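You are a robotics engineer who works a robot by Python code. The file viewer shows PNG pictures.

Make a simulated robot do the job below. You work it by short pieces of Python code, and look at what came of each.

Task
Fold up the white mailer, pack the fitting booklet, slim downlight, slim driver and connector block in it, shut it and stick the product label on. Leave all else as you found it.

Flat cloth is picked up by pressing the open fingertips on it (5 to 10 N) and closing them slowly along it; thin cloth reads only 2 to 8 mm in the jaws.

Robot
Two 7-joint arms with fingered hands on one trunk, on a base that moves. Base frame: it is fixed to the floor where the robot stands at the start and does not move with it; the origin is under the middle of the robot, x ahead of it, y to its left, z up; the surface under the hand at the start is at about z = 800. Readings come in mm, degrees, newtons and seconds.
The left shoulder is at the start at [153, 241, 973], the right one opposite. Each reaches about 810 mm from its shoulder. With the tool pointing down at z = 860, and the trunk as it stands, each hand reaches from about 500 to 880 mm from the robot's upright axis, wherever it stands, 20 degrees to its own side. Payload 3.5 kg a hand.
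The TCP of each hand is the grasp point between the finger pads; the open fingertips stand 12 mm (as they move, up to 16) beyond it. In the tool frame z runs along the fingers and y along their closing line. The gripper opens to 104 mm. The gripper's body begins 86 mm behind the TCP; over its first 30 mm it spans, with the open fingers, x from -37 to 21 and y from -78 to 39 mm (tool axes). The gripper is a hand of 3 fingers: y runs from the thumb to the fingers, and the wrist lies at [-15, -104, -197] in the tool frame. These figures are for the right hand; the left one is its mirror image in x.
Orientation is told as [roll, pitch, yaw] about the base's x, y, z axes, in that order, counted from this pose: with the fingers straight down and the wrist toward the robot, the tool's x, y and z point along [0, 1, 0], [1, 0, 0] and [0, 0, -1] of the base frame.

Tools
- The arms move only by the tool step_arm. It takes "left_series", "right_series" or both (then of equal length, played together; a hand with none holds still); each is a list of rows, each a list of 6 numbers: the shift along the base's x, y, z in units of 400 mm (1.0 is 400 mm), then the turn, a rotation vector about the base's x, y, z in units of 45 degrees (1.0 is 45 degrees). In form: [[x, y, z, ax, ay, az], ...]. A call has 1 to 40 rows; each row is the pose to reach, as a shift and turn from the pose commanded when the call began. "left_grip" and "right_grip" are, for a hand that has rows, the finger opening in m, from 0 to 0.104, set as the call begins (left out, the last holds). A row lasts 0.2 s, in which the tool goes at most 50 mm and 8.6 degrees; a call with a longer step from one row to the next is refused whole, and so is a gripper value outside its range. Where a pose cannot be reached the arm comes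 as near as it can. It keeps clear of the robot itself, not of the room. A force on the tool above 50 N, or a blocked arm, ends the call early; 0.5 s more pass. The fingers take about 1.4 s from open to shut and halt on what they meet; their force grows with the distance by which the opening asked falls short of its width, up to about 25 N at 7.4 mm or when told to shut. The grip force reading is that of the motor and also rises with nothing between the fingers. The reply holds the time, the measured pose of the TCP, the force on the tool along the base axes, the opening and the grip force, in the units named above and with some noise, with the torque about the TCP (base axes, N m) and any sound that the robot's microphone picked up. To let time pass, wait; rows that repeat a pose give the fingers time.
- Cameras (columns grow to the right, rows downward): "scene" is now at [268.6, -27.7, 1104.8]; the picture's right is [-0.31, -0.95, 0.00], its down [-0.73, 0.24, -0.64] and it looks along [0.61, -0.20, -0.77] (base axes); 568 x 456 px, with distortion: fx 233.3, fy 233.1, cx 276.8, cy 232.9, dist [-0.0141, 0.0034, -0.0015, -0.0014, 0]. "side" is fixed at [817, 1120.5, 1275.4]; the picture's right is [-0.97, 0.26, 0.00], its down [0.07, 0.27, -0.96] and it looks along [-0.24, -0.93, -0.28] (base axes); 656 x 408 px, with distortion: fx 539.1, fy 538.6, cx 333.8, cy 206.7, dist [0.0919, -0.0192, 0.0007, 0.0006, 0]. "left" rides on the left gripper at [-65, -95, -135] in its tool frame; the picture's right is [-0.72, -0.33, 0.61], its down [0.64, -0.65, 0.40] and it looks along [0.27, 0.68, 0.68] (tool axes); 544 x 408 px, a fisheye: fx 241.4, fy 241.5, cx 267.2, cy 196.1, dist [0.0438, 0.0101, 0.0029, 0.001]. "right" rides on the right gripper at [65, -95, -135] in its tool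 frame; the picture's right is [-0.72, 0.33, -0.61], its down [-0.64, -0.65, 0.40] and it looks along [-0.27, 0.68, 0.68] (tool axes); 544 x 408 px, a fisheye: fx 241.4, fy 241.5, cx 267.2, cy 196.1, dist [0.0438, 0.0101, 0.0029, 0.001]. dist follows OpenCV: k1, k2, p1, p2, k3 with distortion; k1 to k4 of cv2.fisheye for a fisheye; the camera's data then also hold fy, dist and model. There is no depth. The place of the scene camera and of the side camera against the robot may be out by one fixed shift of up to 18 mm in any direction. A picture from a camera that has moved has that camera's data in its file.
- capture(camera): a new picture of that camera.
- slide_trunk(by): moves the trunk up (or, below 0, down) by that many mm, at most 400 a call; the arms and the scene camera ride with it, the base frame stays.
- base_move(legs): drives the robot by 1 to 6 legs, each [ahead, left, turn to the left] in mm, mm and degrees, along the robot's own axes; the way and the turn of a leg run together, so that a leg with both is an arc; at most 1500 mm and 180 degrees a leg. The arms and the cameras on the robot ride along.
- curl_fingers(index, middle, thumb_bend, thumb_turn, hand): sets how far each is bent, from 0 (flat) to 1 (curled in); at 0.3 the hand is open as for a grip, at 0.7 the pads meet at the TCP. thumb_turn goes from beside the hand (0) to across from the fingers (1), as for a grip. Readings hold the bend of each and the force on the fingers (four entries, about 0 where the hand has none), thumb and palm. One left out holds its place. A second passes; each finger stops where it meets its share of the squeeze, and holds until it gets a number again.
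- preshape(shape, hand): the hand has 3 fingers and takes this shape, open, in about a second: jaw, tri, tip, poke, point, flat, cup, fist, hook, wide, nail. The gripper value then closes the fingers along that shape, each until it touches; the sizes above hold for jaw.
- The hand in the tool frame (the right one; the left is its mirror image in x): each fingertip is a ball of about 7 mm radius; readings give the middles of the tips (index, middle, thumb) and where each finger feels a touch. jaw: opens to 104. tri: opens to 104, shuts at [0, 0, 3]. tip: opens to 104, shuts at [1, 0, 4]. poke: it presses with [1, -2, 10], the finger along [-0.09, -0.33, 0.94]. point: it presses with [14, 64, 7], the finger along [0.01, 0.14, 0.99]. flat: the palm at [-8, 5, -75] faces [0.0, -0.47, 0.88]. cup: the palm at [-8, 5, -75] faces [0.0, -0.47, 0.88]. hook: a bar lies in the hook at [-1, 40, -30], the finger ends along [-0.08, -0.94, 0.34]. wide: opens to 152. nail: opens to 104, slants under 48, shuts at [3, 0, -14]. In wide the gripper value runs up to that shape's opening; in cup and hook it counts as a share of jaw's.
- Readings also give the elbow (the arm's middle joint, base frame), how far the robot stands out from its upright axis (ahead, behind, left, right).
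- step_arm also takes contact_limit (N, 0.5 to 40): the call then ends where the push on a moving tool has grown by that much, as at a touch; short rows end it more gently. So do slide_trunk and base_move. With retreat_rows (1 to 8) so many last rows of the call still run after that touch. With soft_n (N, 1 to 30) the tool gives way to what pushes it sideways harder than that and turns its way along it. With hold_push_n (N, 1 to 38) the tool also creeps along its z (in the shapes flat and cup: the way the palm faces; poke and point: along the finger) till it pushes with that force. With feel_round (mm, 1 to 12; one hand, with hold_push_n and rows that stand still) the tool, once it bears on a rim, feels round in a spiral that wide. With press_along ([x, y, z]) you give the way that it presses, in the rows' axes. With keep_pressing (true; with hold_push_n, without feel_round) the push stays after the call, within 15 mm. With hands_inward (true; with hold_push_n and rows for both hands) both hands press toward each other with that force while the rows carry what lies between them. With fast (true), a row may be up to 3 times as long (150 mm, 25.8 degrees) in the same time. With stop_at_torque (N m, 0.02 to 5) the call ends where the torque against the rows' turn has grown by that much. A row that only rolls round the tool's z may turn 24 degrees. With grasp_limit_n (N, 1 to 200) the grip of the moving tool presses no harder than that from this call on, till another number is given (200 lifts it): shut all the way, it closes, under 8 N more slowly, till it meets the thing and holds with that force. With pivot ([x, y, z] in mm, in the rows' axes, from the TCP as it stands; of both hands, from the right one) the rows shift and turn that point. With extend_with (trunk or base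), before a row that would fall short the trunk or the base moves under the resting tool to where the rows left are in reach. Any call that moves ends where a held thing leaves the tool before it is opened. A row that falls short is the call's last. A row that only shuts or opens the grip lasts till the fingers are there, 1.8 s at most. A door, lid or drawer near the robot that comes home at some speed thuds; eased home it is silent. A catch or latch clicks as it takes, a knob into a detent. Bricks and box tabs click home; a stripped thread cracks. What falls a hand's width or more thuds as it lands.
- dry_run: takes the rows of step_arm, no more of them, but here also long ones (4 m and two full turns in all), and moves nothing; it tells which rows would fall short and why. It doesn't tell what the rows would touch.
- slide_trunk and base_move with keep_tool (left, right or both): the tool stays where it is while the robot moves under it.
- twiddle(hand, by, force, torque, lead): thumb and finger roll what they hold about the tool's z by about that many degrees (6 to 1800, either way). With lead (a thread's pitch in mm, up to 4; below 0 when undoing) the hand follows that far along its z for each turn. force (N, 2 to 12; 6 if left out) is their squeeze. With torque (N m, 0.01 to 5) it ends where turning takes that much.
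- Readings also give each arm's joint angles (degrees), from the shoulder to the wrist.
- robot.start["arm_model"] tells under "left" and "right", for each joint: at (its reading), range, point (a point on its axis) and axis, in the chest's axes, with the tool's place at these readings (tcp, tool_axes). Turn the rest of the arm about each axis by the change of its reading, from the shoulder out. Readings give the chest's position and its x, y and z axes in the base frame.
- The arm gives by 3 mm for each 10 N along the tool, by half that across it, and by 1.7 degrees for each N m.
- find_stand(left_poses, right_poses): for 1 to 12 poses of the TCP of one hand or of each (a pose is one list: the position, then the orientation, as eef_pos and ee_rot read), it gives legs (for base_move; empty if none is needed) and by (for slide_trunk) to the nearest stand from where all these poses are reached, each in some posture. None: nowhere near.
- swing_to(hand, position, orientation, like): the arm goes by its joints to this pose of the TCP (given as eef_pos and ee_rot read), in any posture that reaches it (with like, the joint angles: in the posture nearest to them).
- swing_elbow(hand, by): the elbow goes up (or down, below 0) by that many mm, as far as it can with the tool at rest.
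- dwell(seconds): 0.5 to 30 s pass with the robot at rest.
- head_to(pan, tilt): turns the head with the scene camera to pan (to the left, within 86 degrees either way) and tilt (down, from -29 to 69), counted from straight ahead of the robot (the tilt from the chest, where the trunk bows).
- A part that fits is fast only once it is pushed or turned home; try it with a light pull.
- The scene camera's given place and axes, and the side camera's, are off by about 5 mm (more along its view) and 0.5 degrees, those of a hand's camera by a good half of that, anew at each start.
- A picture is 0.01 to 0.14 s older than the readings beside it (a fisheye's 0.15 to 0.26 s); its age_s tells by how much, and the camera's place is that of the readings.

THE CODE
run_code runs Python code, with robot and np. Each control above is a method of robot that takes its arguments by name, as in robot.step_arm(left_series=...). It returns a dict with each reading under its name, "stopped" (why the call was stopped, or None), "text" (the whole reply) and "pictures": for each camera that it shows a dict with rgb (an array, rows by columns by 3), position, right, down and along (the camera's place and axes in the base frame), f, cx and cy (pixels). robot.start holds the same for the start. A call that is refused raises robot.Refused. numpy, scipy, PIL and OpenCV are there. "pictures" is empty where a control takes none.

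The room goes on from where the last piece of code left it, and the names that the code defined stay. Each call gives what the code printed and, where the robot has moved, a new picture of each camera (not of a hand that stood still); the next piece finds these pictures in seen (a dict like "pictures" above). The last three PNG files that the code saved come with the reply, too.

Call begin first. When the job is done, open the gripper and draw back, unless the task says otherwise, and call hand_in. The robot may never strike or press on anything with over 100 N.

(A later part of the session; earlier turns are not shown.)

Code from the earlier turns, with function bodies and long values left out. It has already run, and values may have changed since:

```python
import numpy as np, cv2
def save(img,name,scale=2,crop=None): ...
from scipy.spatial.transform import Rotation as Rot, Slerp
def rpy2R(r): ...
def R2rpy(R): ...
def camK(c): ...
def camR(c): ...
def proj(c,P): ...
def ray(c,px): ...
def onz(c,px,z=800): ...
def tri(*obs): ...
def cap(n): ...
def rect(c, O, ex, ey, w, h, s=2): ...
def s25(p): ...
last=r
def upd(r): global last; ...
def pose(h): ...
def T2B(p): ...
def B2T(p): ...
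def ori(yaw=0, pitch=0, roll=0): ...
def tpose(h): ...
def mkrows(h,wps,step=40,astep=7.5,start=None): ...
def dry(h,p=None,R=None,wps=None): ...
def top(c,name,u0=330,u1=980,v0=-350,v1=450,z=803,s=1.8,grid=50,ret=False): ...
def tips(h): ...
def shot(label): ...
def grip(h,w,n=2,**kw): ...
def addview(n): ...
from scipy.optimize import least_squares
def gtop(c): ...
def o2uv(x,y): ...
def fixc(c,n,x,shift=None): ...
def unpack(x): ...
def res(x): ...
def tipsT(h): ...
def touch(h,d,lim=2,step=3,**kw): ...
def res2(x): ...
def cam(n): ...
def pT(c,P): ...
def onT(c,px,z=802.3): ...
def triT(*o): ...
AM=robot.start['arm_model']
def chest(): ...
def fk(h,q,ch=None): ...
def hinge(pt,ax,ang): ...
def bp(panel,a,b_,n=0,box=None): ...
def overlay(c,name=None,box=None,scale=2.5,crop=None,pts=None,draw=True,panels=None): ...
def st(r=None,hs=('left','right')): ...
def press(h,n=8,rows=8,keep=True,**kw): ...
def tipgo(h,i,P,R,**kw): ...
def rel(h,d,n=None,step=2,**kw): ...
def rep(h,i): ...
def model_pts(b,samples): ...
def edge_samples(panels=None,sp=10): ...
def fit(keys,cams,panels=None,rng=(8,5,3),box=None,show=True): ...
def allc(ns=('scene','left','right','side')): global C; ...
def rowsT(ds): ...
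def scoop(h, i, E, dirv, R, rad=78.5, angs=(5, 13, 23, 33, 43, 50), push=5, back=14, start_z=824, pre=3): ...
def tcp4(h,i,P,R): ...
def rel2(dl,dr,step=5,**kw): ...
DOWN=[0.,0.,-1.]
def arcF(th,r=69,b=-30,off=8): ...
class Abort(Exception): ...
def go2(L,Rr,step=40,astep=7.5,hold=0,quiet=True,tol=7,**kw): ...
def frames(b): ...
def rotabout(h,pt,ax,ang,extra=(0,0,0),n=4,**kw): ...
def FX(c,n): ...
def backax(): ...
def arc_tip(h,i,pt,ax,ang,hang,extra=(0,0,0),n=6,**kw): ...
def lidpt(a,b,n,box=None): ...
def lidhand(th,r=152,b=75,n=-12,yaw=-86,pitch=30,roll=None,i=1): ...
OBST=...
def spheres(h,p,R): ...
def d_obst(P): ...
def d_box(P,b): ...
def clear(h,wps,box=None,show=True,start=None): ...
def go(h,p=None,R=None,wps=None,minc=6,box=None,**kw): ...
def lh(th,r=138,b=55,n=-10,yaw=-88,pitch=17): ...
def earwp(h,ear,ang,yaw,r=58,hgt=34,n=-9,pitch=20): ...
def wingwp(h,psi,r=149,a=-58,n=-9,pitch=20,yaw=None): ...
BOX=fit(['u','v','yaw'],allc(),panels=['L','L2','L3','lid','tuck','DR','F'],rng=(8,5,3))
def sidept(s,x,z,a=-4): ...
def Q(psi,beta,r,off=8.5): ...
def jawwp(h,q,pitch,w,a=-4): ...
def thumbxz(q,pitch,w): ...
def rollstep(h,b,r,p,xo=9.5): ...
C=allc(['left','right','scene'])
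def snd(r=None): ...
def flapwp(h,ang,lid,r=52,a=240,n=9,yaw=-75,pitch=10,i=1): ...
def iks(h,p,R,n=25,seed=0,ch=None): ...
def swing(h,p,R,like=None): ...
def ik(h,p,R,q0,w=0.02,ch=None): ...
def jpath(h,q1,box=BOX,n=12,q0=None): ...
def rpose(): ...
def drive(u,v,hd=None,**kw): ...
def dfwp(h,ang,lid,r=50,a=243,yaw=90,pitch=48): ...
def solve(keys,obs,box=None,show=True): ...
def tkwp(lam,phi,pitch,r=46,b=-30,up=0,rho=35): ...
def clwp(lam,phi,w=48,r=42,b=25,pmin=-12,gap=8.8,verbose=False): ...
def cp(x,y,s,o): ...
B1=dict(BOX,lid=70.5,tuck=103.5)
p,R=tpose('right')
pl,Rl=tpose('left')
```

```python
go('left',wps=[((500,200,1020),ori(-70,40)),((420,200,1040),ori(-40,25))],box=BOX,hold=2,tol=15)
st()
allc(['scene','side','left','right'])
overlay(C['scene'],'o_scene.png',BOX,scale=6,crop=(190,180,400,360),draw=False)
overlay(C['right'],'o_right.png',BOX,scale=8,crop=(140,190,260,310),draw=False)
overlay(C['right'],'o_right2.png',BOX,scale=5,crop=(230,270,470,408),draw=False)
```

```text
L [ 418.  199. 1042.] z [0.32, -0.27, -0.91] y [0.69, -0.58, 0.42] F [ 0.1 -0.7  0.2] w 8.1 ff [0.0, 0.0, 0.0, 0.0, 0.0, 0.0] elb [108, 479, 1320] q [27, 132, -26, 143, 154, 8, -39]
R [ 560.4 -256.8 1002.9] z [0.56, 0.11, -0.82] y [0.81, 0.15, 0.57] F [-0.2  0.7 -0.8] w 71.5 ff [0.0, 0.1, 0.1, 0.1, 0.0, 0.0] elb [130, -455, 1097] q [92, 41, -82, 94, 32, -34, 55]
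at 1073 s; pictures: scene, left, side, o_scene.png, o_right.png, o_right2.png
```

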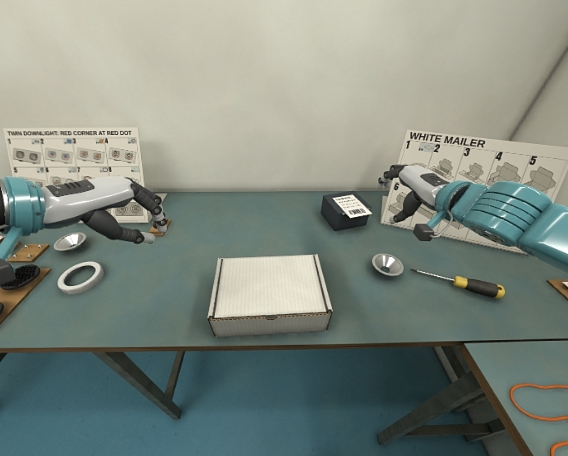

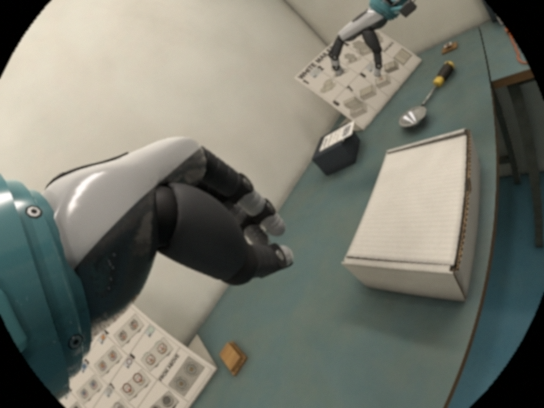

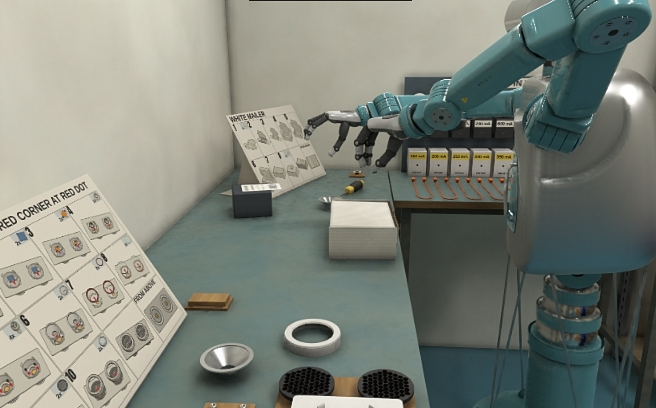

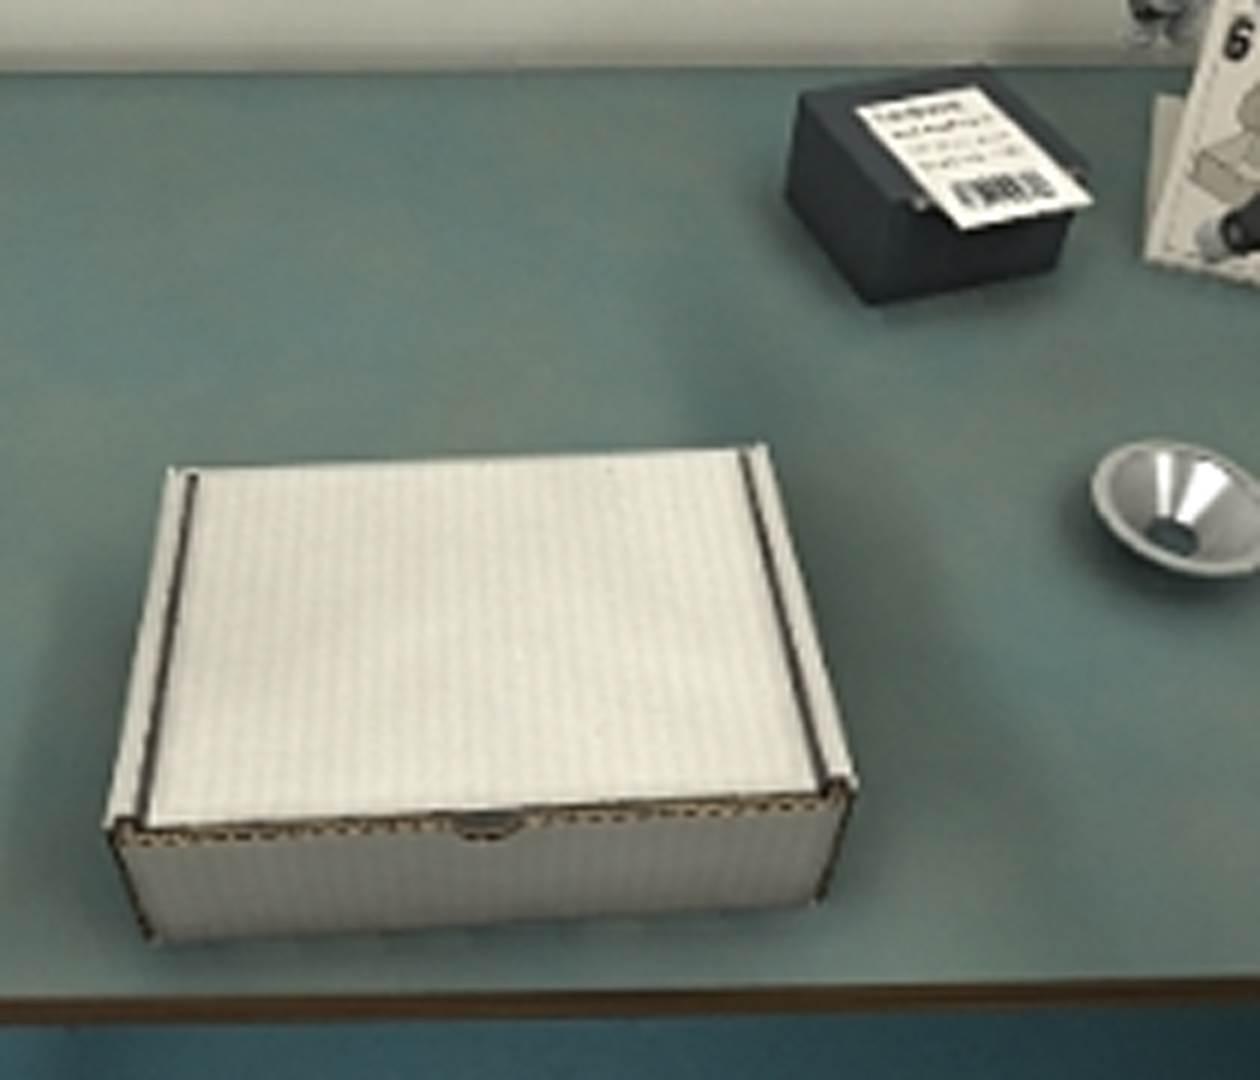

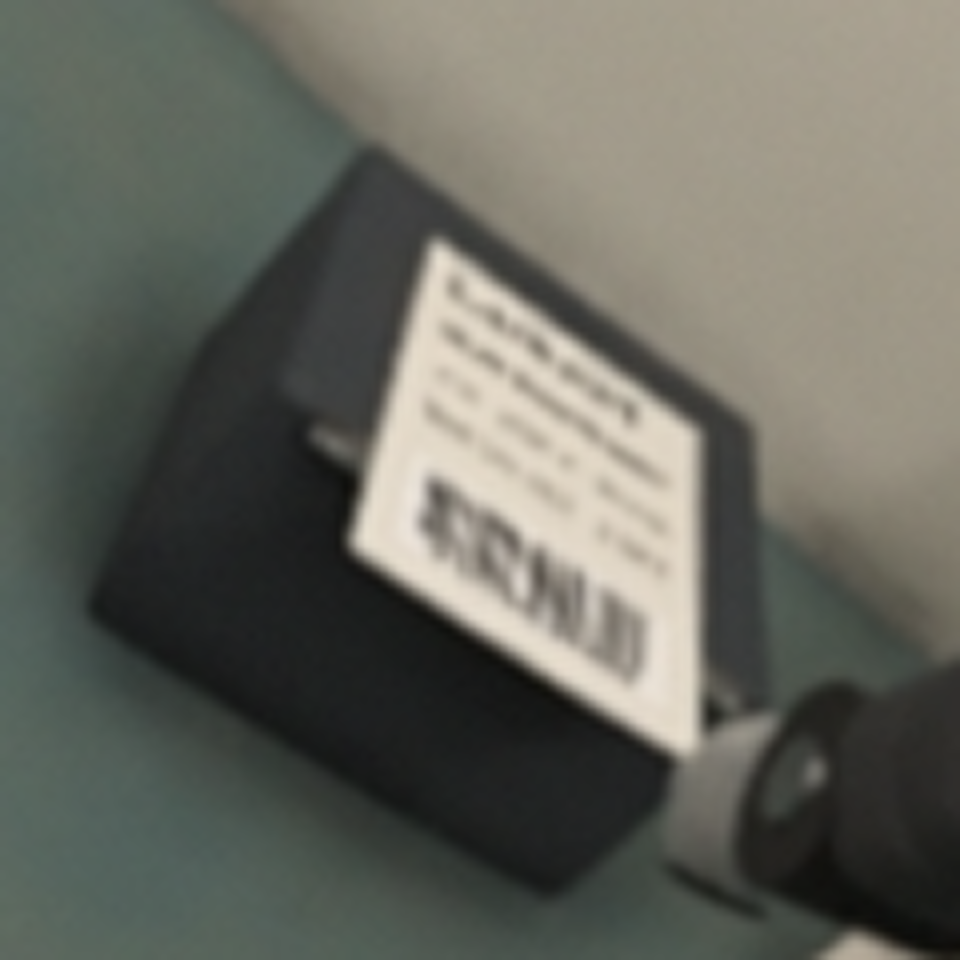

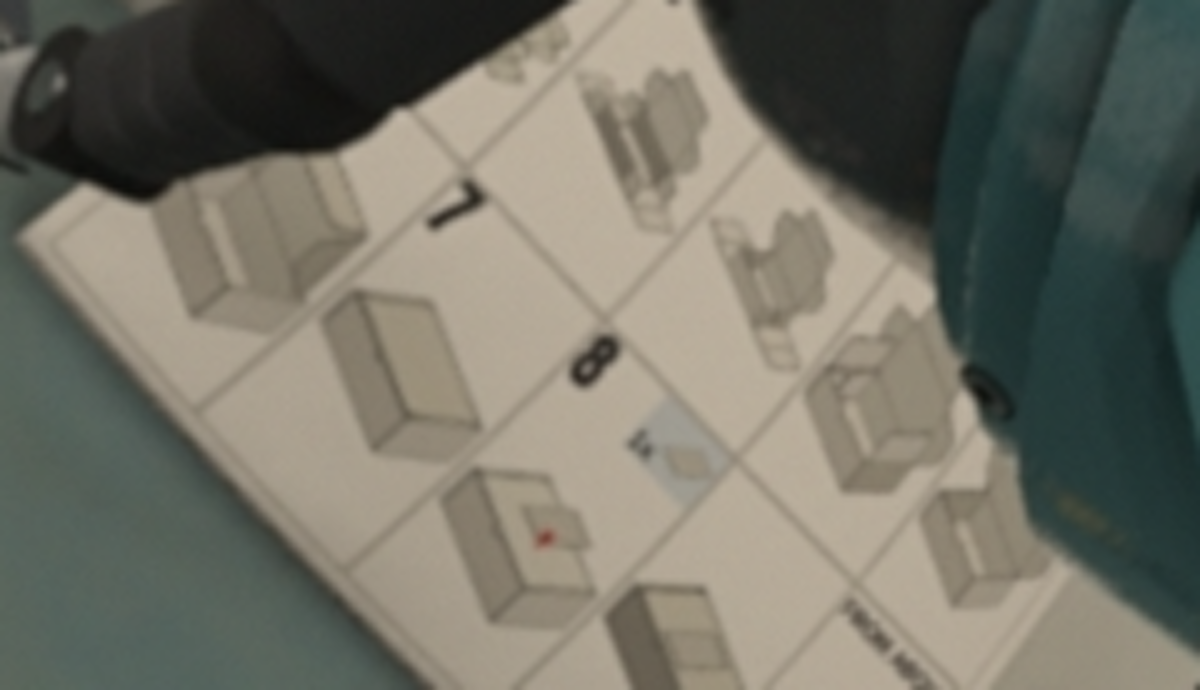

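```python
overlay(C['side'],'o_side.png',BOX,scale=14,crop=(220,170,300,225),draw=False)
overlay(C['left'],'o_left.png',BOX,scale=12,crop=(300,110,380,185),draw=False)
overlay(C['scene'],'o_scene.png',BOX,scale=14,crop=(312,183,382,238),draw=False)
```

```text
at 1073 s; pictures: o_side.png, o_left.png, o_scene.png
```

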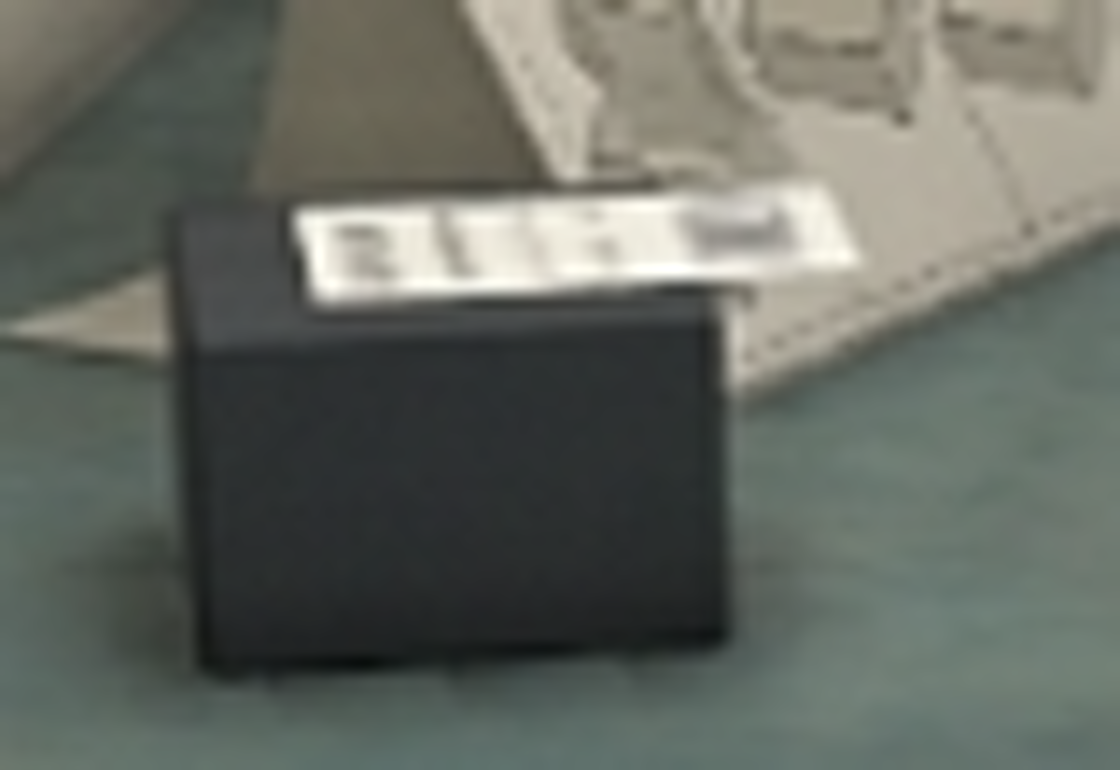

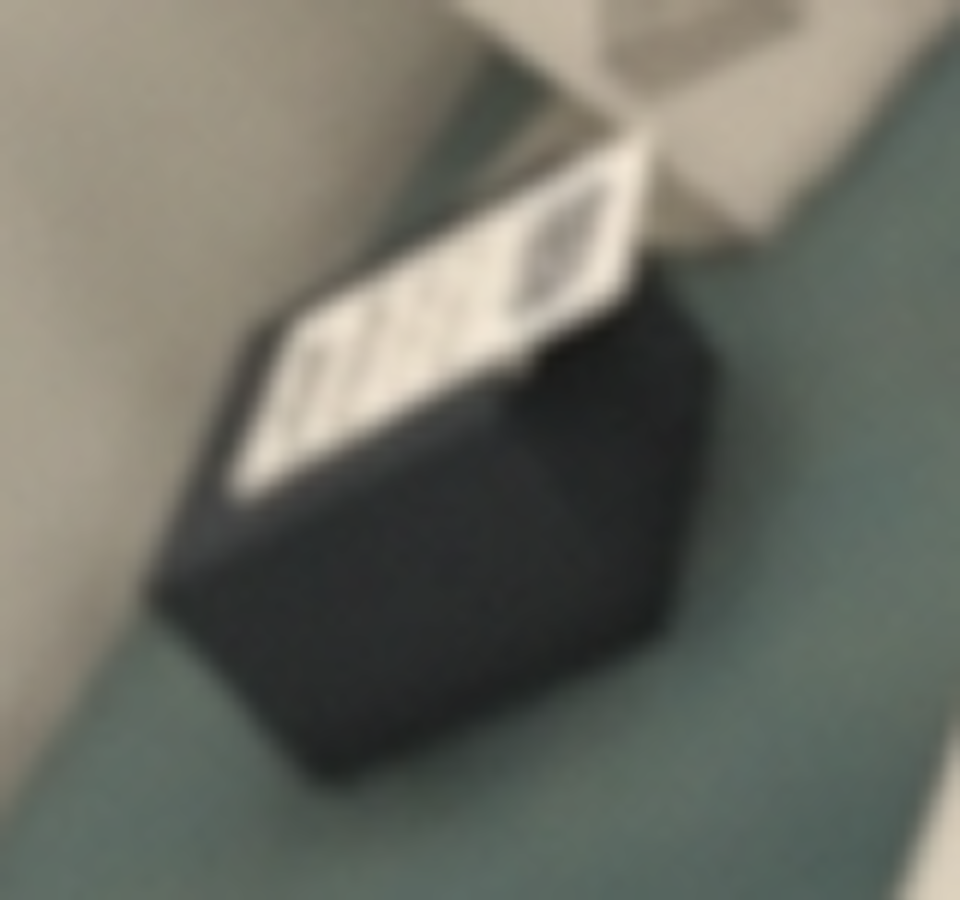

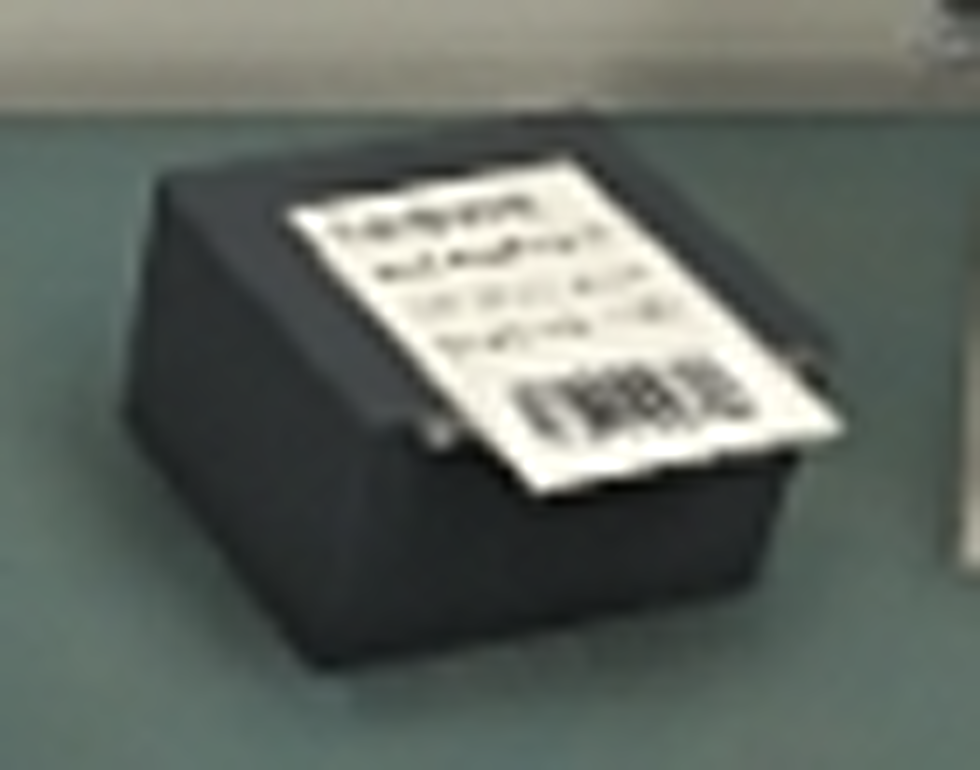

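```python
sc=lambda x,y:(C['scene'],cp(x,y,14,(312,183))); sd=lambda x,y:(C['side'],cp(x,y,14,(220,170)))
lf=lambda x,y:(C['left'],cp(x,y,12,(300,110))); rt=lambda x,y:(C['right'],cp(x,y,8,(140,190)))
OB={'FL':[sc(283,212),sd(312,306),lf(228,505),rt(432,235)],
    'FR':[sc(568,157),sd(291,209),lf(295,315),rt(704,430)],
    'NR':[sc(850,433),sd(822,182),lf(655,122),rt(700,765)],
    'NL':[sc(533,496),sd(862,265),lf(630,290),rt(345,547)],
    'dFL':[sc(160,177),sd(190,352),lf(148,595),rt(370,143)],
    'dNL':[sc(378,428),sd(720,312),lf(497,400),rt(283,392)],
    'dNLb':[sc(312,675),sd(730,642),lf(670,635),rt(88,607)],
    'dNRb':[sc(755,592),lf(720,360),rt(553,900)],
    'barL':[sc(435,438),sd(748,293),lf(528,368),rt(312,437)]}
LB={}
def triw(obs):
    P0=np.array([750,-250,880.])
    so=least_squares(lambda P:np.concatenate([pT(c,P).ravel()-np.array(px) for c,px in obs]),P0)
    return so.x,np.round(so.fun,1)
for k,o in OB.items():
    LB[k],e=triw(o); print(k,LB[k],e)
print('w',np.linalg.norm(LB['FL']-LB['FR']),np.linalg.norm(LB['NL']-LB['NR']),'l',np.linalg.norm(LB['FL']-LB['NL']),np.linalg.norm(LB['FR']-LB['NR']))
d=(LB['FL']+LB['FR']-LB['NL']-LB['NR'])/2; print('yaw',np.degrees(np.arctan2(d[1],d[0])),d)
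```

```text
FL [ 784.5 -192.5  874. ] [ 0.1 -0.5 -0.   0.  -0.1 -0.2 -0.3  0.2]
FR [ 805.  -268.2  876.1] [ 0.7 -0.4  0.3 -0.1 -0.2  0.6 -0.2 -0. ]
NR [ 693.1 -298.8  875.1] [ 0.  -0.8  0.4  0.4 -0.1  0.1 -0.   0.1]
NL [ 671.3 -224.5  874.1] [ 0.3 -0.6  1.   0.9 -0.8  0.3  0.1  0.1]
dFL [ 802.9 -166.6  871.3] [ 0.2 -0.1  0.4 -0.2 -0.7  0.3 -0.1  0.3]
dNL [ 698.  -197.6  872.1] [ 0.4 -0.4  0.7  0.3 -0.2  0.6  0.2 -0.1]
dNLb [ 699.4 -195.5  801.4] [ 0.6 -0.6  0.1  0.1 -0.6  0.1 -0.4  0.3]
dNRb [ 731.2 -309.1  800.2] [ 0.3 -0.7  0.1  0.1 -0.3  0.1]
barL [ 693.1 -207.4  872.7] [-0.1 -0.3  0.9  0.7 -0.3  0.4  0.4 -0.1]
w 78.48627925957831 77.36587628496882 l 117.7159882456679 116.02657581476109
yaw 15.547507812273771 [112.6  31.3   0.5]
at 1073 s; pictures: none, as the robot has not moved
```

```python
print(AM['right']['range'])
def oriU(yaw=0,tilt=0,roll=0):
    # thumb-up: tool z horizontal along yaw, tilt>0 points it down, tool y down
    return ori(yaw,90-tilt)@Rot.from_euler('z',180+roll,degrees=True).as_matrix()
print(np.round(oriU(15.5),2))
print({k:v for k,v in last.items() if 'chest' in k})
```

```text
[[-66.0, 170.0], [-23.0, 147.0], [-147.0, 147.0], [2.0, 144.0], [-164.0, 164.0], [-115.0, 115.0], [-172.0, 172.0]]
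[[ 0.3 -0.   1. ]
 [-1.  -0.   0.3]
 [ 0.  -1.  -0. ]]
{'chest position': [-7.2, 20.3, 1134.6], 'chest axes': [[0.819, -0.541, -0.1912], [0.5512, 0.8343, 0.0002], [0.1594, -0.1056, 0.9815]]}
at 1073 s; pictures: none, as the robot has not moved
```

```python
def chat(u,v,hd,dz=0):
    u0,v0,h0=rpose(); cp_,cR=chest(); Rz=Rot.from_euler('z',hd-h0,degrees=True).as_matrix()
    return (np.array([u,v,dz])+Rz@(cp_-[u0,v0,0]),Rz@cR)
eL=np.array([np.cos(np.radians(15.5)),np.sin(np.radians(15.5)),0]); NC=(LB['NL']+LB['NR'])/2
Ppick=NC+eL*7
Pplace=np.array([385,-7,915.])
for h,stands in (('right',[(30,0,-16),(30,-60,0),(0,-150,10),(60,-100,0)]),('left',[(60,-400,0),(60,-250,-16)])):
    for s in stands:
        ch=chat(*s)
        print(h,s,'pick',iks(h,Ppick,oriU(15.5),n=14,ch=ch)[:4])
        print('     place',iks(h,Pplace,oriU(2,17),n=14,ch=ch)[:4])
```

```text
right (30, 0, -16) pick [(26, [72, 30, -76, 85, 39, -39, -146], [256, -441, 1006]), (23, [70, 30, -71, 85, 39, -41, -149], [253, -438, 995]), (22, [84, 31, -93, 85, -142, 32, 49], [270, -449, 1049]), (22, [68, 29, -68, 85, -142, 42, 29], [250, -434, 987])]
     place [(2, [129, -21, -111, 127, -115, 74, 138], [326, -189, 1251]), (1, [83, -10, -95, 127, -140, 114, 108], [343, -249, 1035]), (1, [10, -21, -69, 127, -40, -114, -157], [96, -123, 859]), (1, [10, -21, -69, 127, -40, -114, -157], [96, -123, 859])]
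right (30, -60, 0) pick [(39, [80, 50, -92, 105, 22, -44, -111], [326, -508, 1054]), (39, [58, 47, -63, 105, 25, -50, -131], [299, -498, 989]), (39, [57, 47, -61, 105, 25, -50, -132], [298, -496, 985]), (38, [93, 49, -109, 105, 19, -40, -98], [341, -503, 1091])]
     place [(1, [92, -11, -99, 125, -128, 114, 129], [410, -209, 1080])]
right (0, -150, 10) pick [(39, [86, 49, -99, 105, 18, -51, -98], [376, -535, 1068]), (39, [57, 46, -61, 105, 18, -58, -122], [339, -530, 982]), (39, [57, 46, -62, 105, 18, -58, -122], [340, -531, 984]), (39, [53, 44, -55, 105, 18, -59, -126], [333, -526, 968])]
     place [(1, [89, -13, -95, 109, -131, 114, 123], [393, -222, 1069])]
right (60, -100, 0) pick [(33, [85, 47, -100, 111, 17, -51, -100], [371, -535, 1062]), (33, [58, 44, -66, 111, 18, -57, -124], [334, -527, 980]), (33, [53, 43, -59, 111, 18, -59, -129], [326, -520, 963]), (33, [53, 43, -60, 111, 18, -59, -128], [326, -521, 964])]
     place [(1, [93, -21, -99, 117, -125, 114, 133], [421, -199, 1087])]
left (60, -400, 0) pick [(27, [42, 7, -44, 99, -18, -88, -124], [324, -134, 883]), (25, [38, 2, -37, 99, -23, -85, -131], [306, -160, 871]), (24, [66, 21, -76, 99, 5, -91, -95], [393, -70, 970]), (24, [55, 17, -61, 99, -5, -91, -108], [366, -89, 928])]
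     place []
left (60, -250, -16) pick [(20, [39, -2, -38, 95, -33, -95, -121], [362, -109, 875]), (19, [37, -4, -36, 95, -36, -93, -123], [353, -116, 872]), (17, [39, -1, -39, 95, 147, 95, 60], [365, -107, 876]), (15, [35, -8, -31, 95, 140, 91, 53], [337, -130, 869])]
     place []
at 1073 s; pictures: none, as the robot has not moved
```

```python
qp=np.array([70,48,-78,105,24,-47,-120.])
for s in [(-100,150,0),(-150,150,0),(-200,150,0),(-150,220,0),(-200,220,0),(-250,200,0),(-150,250,-15),(-200,250,-15),(-120,300,-20),(-200,100,10),(-150,100,20)]:
    ch=chat(*s)
    q,e,m,el=ik('right',Pplace,oriU(2,17),qp,ch=ch)
    print(s,np.round(q).astype(int).tolist(),round(e,1),round(m),np.round(el))
print(last['right_joint angles'])
print([l for l in last['text'].split('\n') if 'stand' in l or 'behind' in l])
```

```text
(-100, 150, 0) [75, 44, -78, 139, 37, -98, -96] 0.0 5 [ 210. -274. 1034.]
(-150, 150, 0) [78, 43, -77, 129, 39, -91, -102] 0.0 15 [ 167. -269. 1042.]
(-200, 150, 0) [80, 40, -77, 118, 41, -86, -108] 0.0 26 [ 128. -258. 1047.]
(-150, 220, 0) [77, 58, -76, 132, 42, -82, -108] 0.0 12 [ 116. -255. 1062.]
(-200, 220, 0) [79, 53, -75, 120, 44, -78, -114] 0.0 24 [  86. -239. 1061.]
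(-250, 200, 0) [81, 45, -75, 108, 45, -76, -118] 0.0 36 [  67. -227. 1058.]
(-150, 250, -15) [81, 39, -79, 117, 45, -77, -119] 0.0 27 [  67. -226. 1052.]
(-200, 250, -15) [83, 34, -78, 104, 47, -73, -125] 0.0 40 [  40. -205. 1054.]
(-120, 300, -20) [82, 43, -79, 118, 48, -73, -125] 0.0 26 [  39. -205. 1057.]
(-200, 100, 10) [78, 46, -75, 125, 39, -92, -99] 0.0 19 [ 178. -272. 1046.]
(-150, 100, 20) [73, 62, -74, 143, 39, -99, -87] 1.3 1 [ 248. -273. 1058.]
[92.0, 40.7, -82.0, 94.2, 32.3, -33.6, 54.9]
['stands out: [748.0, 240.0, 551.0, 484.0]']
at 1073 s; pictures: none, as the robot has not moved
```

```python
q0=np.array(last['right_joint angles'])
q1,e,m,el=ik('right',np.array([602,-284,1000.]),oriU(15.5),qp,ch=chat(30,-60,0)); print(np.round(q1),e,m)
for x in jpath('right',q1,n=10): print(x)
Wr=[fk('right',q0+(q1-q0)*i/10)[:2] for i in range(1,11)]
print(len(mkrows('right',Wr,40,7.5)))
print(dry('right',wps=Wr)['text'][:300])
```

```text
[  80.   67.  -72.  133.   40.  -62. -121.] 0.018360360093460114 11.432318494427307
([561, -258, 1003], 174, ('cam', 'box.R'), 191)
([545, -276, 992], 162, ('cam', 'box.R'), 181)
([529, -294, 985], 155, ('cam', 'box.R'), 185)
([513, -311, 982], 152, ('cam', 'table'), 182)
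([498, -326, 982], 152, ('cam', 'table'), 180)
([483, -338, 984], 156, ('palm2', 'refl'), 179)
([468, -346, 988], 159, ('palm2', 'screw'), 176)
([453, -350, 993], 164, ('palm2', 'screw'), 169)
([438, -350, 997], 168, ('palm2', 'screw'), 166)
([422, -347, 1000], 172, ('palm2', 'table'), 166)
([404, -340, 1000], 176, ('palm2', 'table'), 166)
30
every row is in reach
right fingertips at the last pose, as now bent (base frame): [[282.0, -458.0, 964.0], [287.0, -442.0, 964.0], [283.0, -452.0, 1049.0]]
at 1073 s; pictures: scene, side
```

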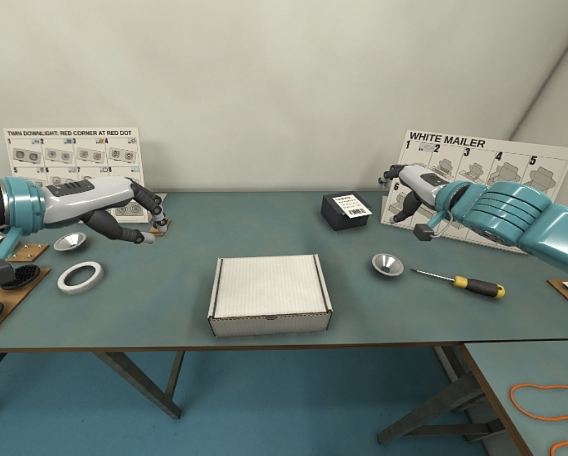

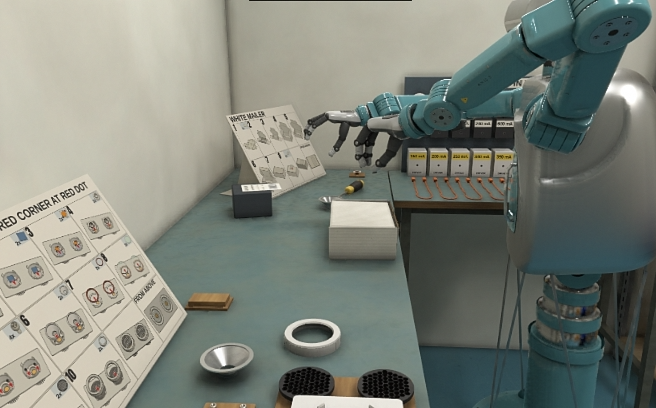

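```python
q1,e,m,el=ik('right',np.array([602,-284,1000.]),oriU(15.5),qp,ch=chat(-10,-60,0)); print(np.round(q1),e,m)
Wr=[fk('right',q0+(q1-q0)*i/10)[:2] for i in range(1,11)]
r=go('right',wps=Wr,box=BOX,grip=30,hold=2,tol=15); st(r)
r=drive(-10,-60,0)
r=upd(robot.head_to(pan=-15,tilt=42))
allc(['scene','side','left','right'])
```

```text
[  81.   62.  -72.  123.   42.  -59. -126.] 0.020000899416858592 20.634239550532342
L [ 418.1  199.4 1042.4] z [0.32, -0.27, -0.91] y [0.69, -0.58, 0.42] F [ 0.3  0.8 -0.7] w 8.1 ff [0.0, 0.1, 0.0, 0.0, 0.0, 0.1] elb [110, 477, 1320] q [27, 131, -27, 143, 155, 7, -40]
R [ 442.7 -354.3 1005.1] z [1.0, -0.0, 0.0] y [0.0, 0.0, -1.0] F [-0.2  0.   0.5] w 29.3 ff [0.0, 0.0, 0.1, 0.0, 0.1, 0.0] elb [29, -501, 1194] q [126, 59, -125, 123, 39, -43, -104]
robot [ -6.  -59.9   0.7]
L [ 429.3  236.6 1040.7] z [0.39, -0.17, -0.91] y [0.83, -0.37, 0.42] F [ 0.1 -0.8 -0.2] w 8.1 ff [0.0, 0.0, 0.1, 0.1, 0.0, 0.0] elb [57, 416, 1320] q [27, 131, -27, 143, 155, 7, -40]
R [ 605.  -288.1 1005.4] z [0.96, 0.28, 0.0] y [0.0, 0.0, -1.0] F [ 0.4 -0.5 -0.1] w 29.3 ff [0.0, 0.0, 0.0, 0.1, 0.1, 0.0] elb [248, -541, 1191] q [126, 59, -125, 123, 40, -43, -104]
at 1083 s; pictures: scene, right, left, side
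```

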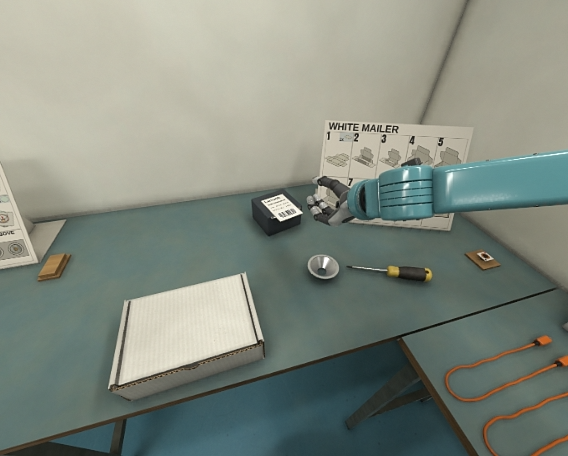

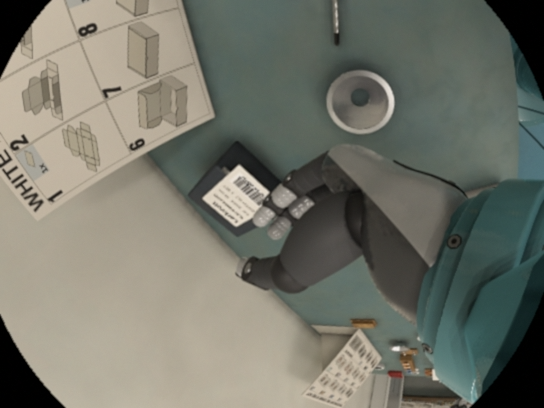

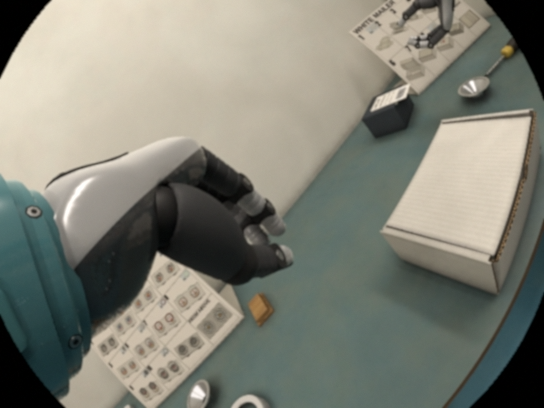

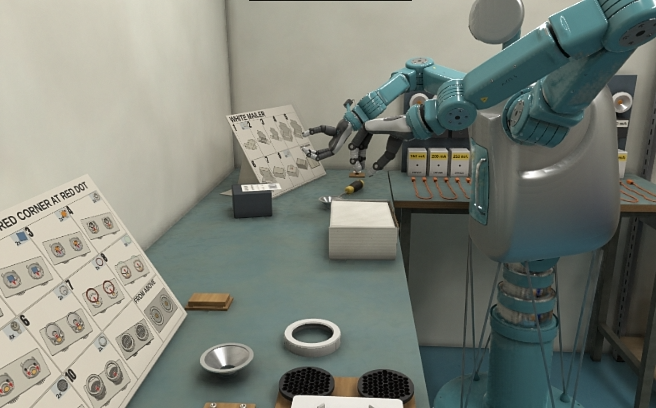

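```python
r=grip('right',0,n=7,grasp_limit_n=8); print(tips('right'),r['right_finger forces'],r['right_grip_width'],r['right_bend'])
allc(['side','right']); overlay(C['side'],'o_side.png',BOX,scale=10,crop=(290,100,380,175),draw=False)
r=grip('right',26,n=5); print(tips('right'))
Rk=oriU(15.5)
r=go('right',np.r_[(NC-eL*35)[:2],935],Rk,box=BOX,hold=2,step=25); st(r,('right',))
allc(['scene','side','left','right'])
Lc=np.array([LB[k] for k in ('FL','FR','NR','NL','barL','dNL')])
overlay(C['right'],'o_right.png',BOX,scale=5,crop=(140,110,340,310),draw=False,pts=Lc)
```

```text
[[  6.5   3.1   3.7]
 [-11.1   2.1   2.1]
 [ -1.1  -4.9   3.4]] [0.0, 0.0, 0.1, 0.0, 0.1, 0.1] 0.1 [0.7, 0.71, 0.7, 1.0]
[[  5.4  20.5   4.3]
 [-10.3  20.3   5.3]
 [  0.2 -21.5   3.3]]
R [ 648.9 -271.1  934.4] z [0.96, 0.26, 0.0] y [0.0, 0.0, -1.0] F [ 0.5 -0.8 -0.4] w 24.1 ff [0.0, 0.0, 0.1, 0.0, 0.0, 0.1] elb [298, -512, 1154] q [111, 50, -122, 110, 27, -39, -96]
at 1089 s; pictures: scene, right, side, o_side.png, o_right.png
```

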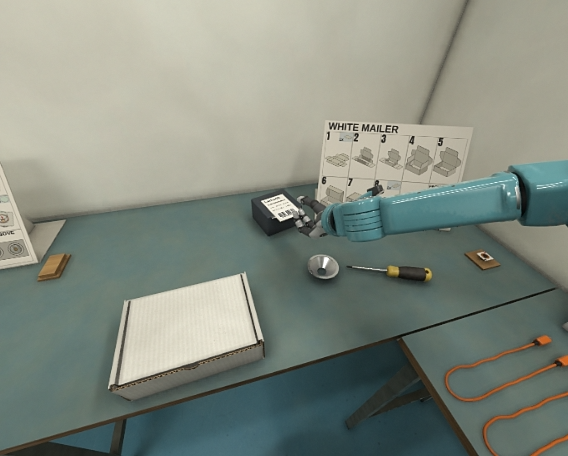

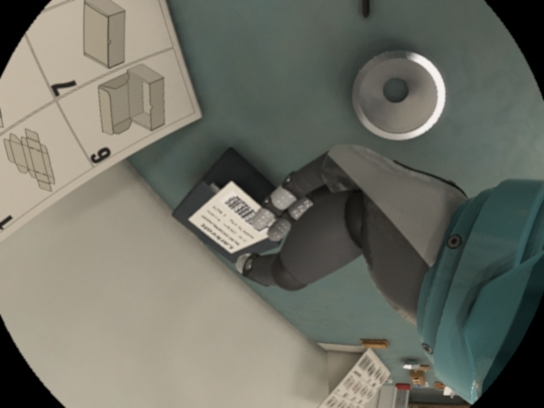

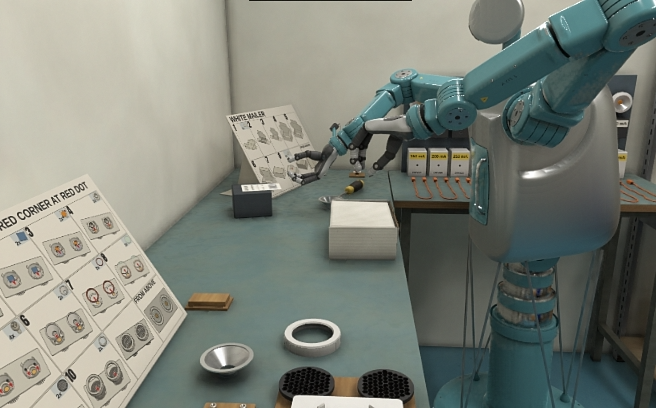

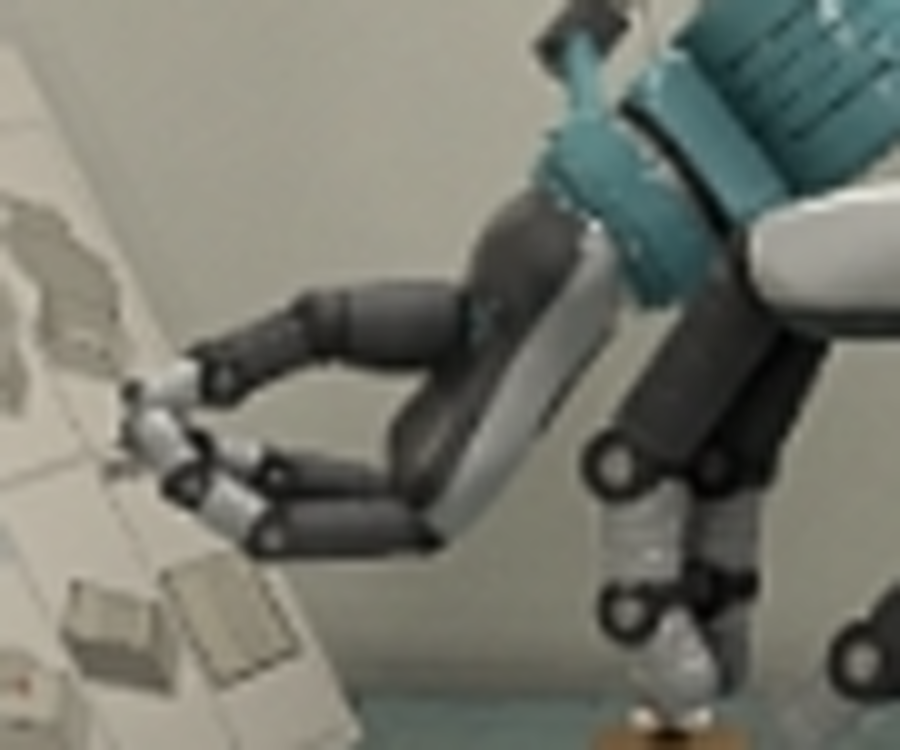

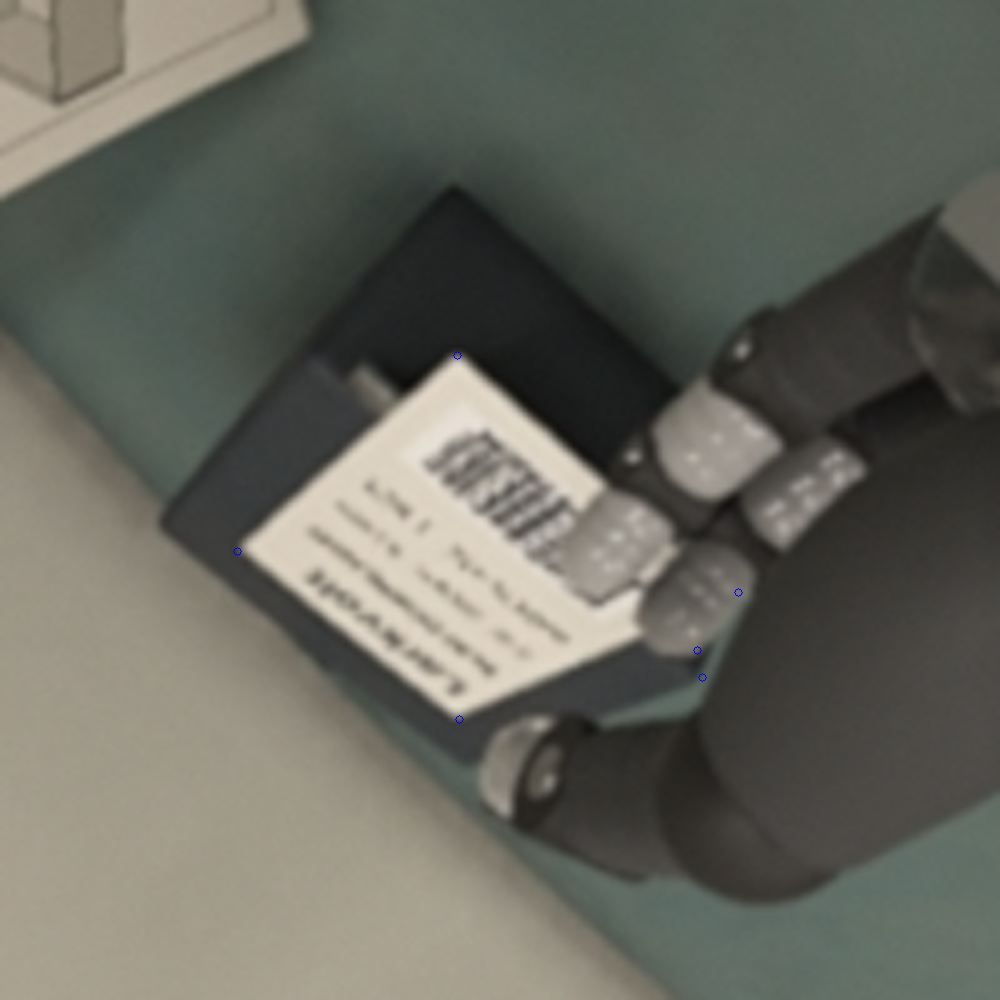

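```python
nL=np.array([-eL[1],eL[0],0])
for nm,px in (('barfront',(366,362)),('barback',(346,378)),('barfront2',(402,395)),('NR',(457,352)),('FR',(238,548)),('FL',(458,722)),('dNR',(315,355))):
    P=np.array(onT(C['right'],cp(*px,5,(140,110)),874)).ravel(); print(nm,P,round((P-NC)@eL,1),round((P-NC)@nL,1))
r=go('right',np.r_[(NC-eL*24)[:2],875],Rk,box=BOX,hold=2,step=8,contact_limit=3); st(r,('right',))
allc(['scene','side','left','right'])
overlay(C['right'],'o_right.png',BOX,scale=5,crop=(140,110,340,310),draw=False,pts=Lc)
overlay(C['side'],'o_side.png',BOX,scale=10,crop=(225,150,345,225),draw=False,pts=tipsT('right'))
```

```text
barfront [ 716.7 -304.2  874. ] 21.9 -50.2
barback [ 725.  -302.5  874. ] 30.4 -50.8
barfront2 [ 714.4 -294.3  874. ] 22.3 -40.0
NR [ 693.6 -299.1  874. ] 1.0 -39.1
FR [ 807.  -267.9  874. ] 118.6 -39.4
FL [ 786.  -191.6  874. ] 118.8 39.8
dNR [ 728.2 -310.1  874. ] 31.4 -58.9
R [ 659.1 -267.   877.3] z [0.96, 0.27, 0.0] y [0.0, -0.0, -1.0] F [-0.2  0.4  0.2] w 24.1 ff [0.0, 0.0, 0.1, 0.0, 0.1, 0.1] elb [311, -498, 1116] q [101, 46, -120, 102, 18, -36, -91]
at 1092 s; pictures: scene, right, side, o_right.png, o_side.png
```

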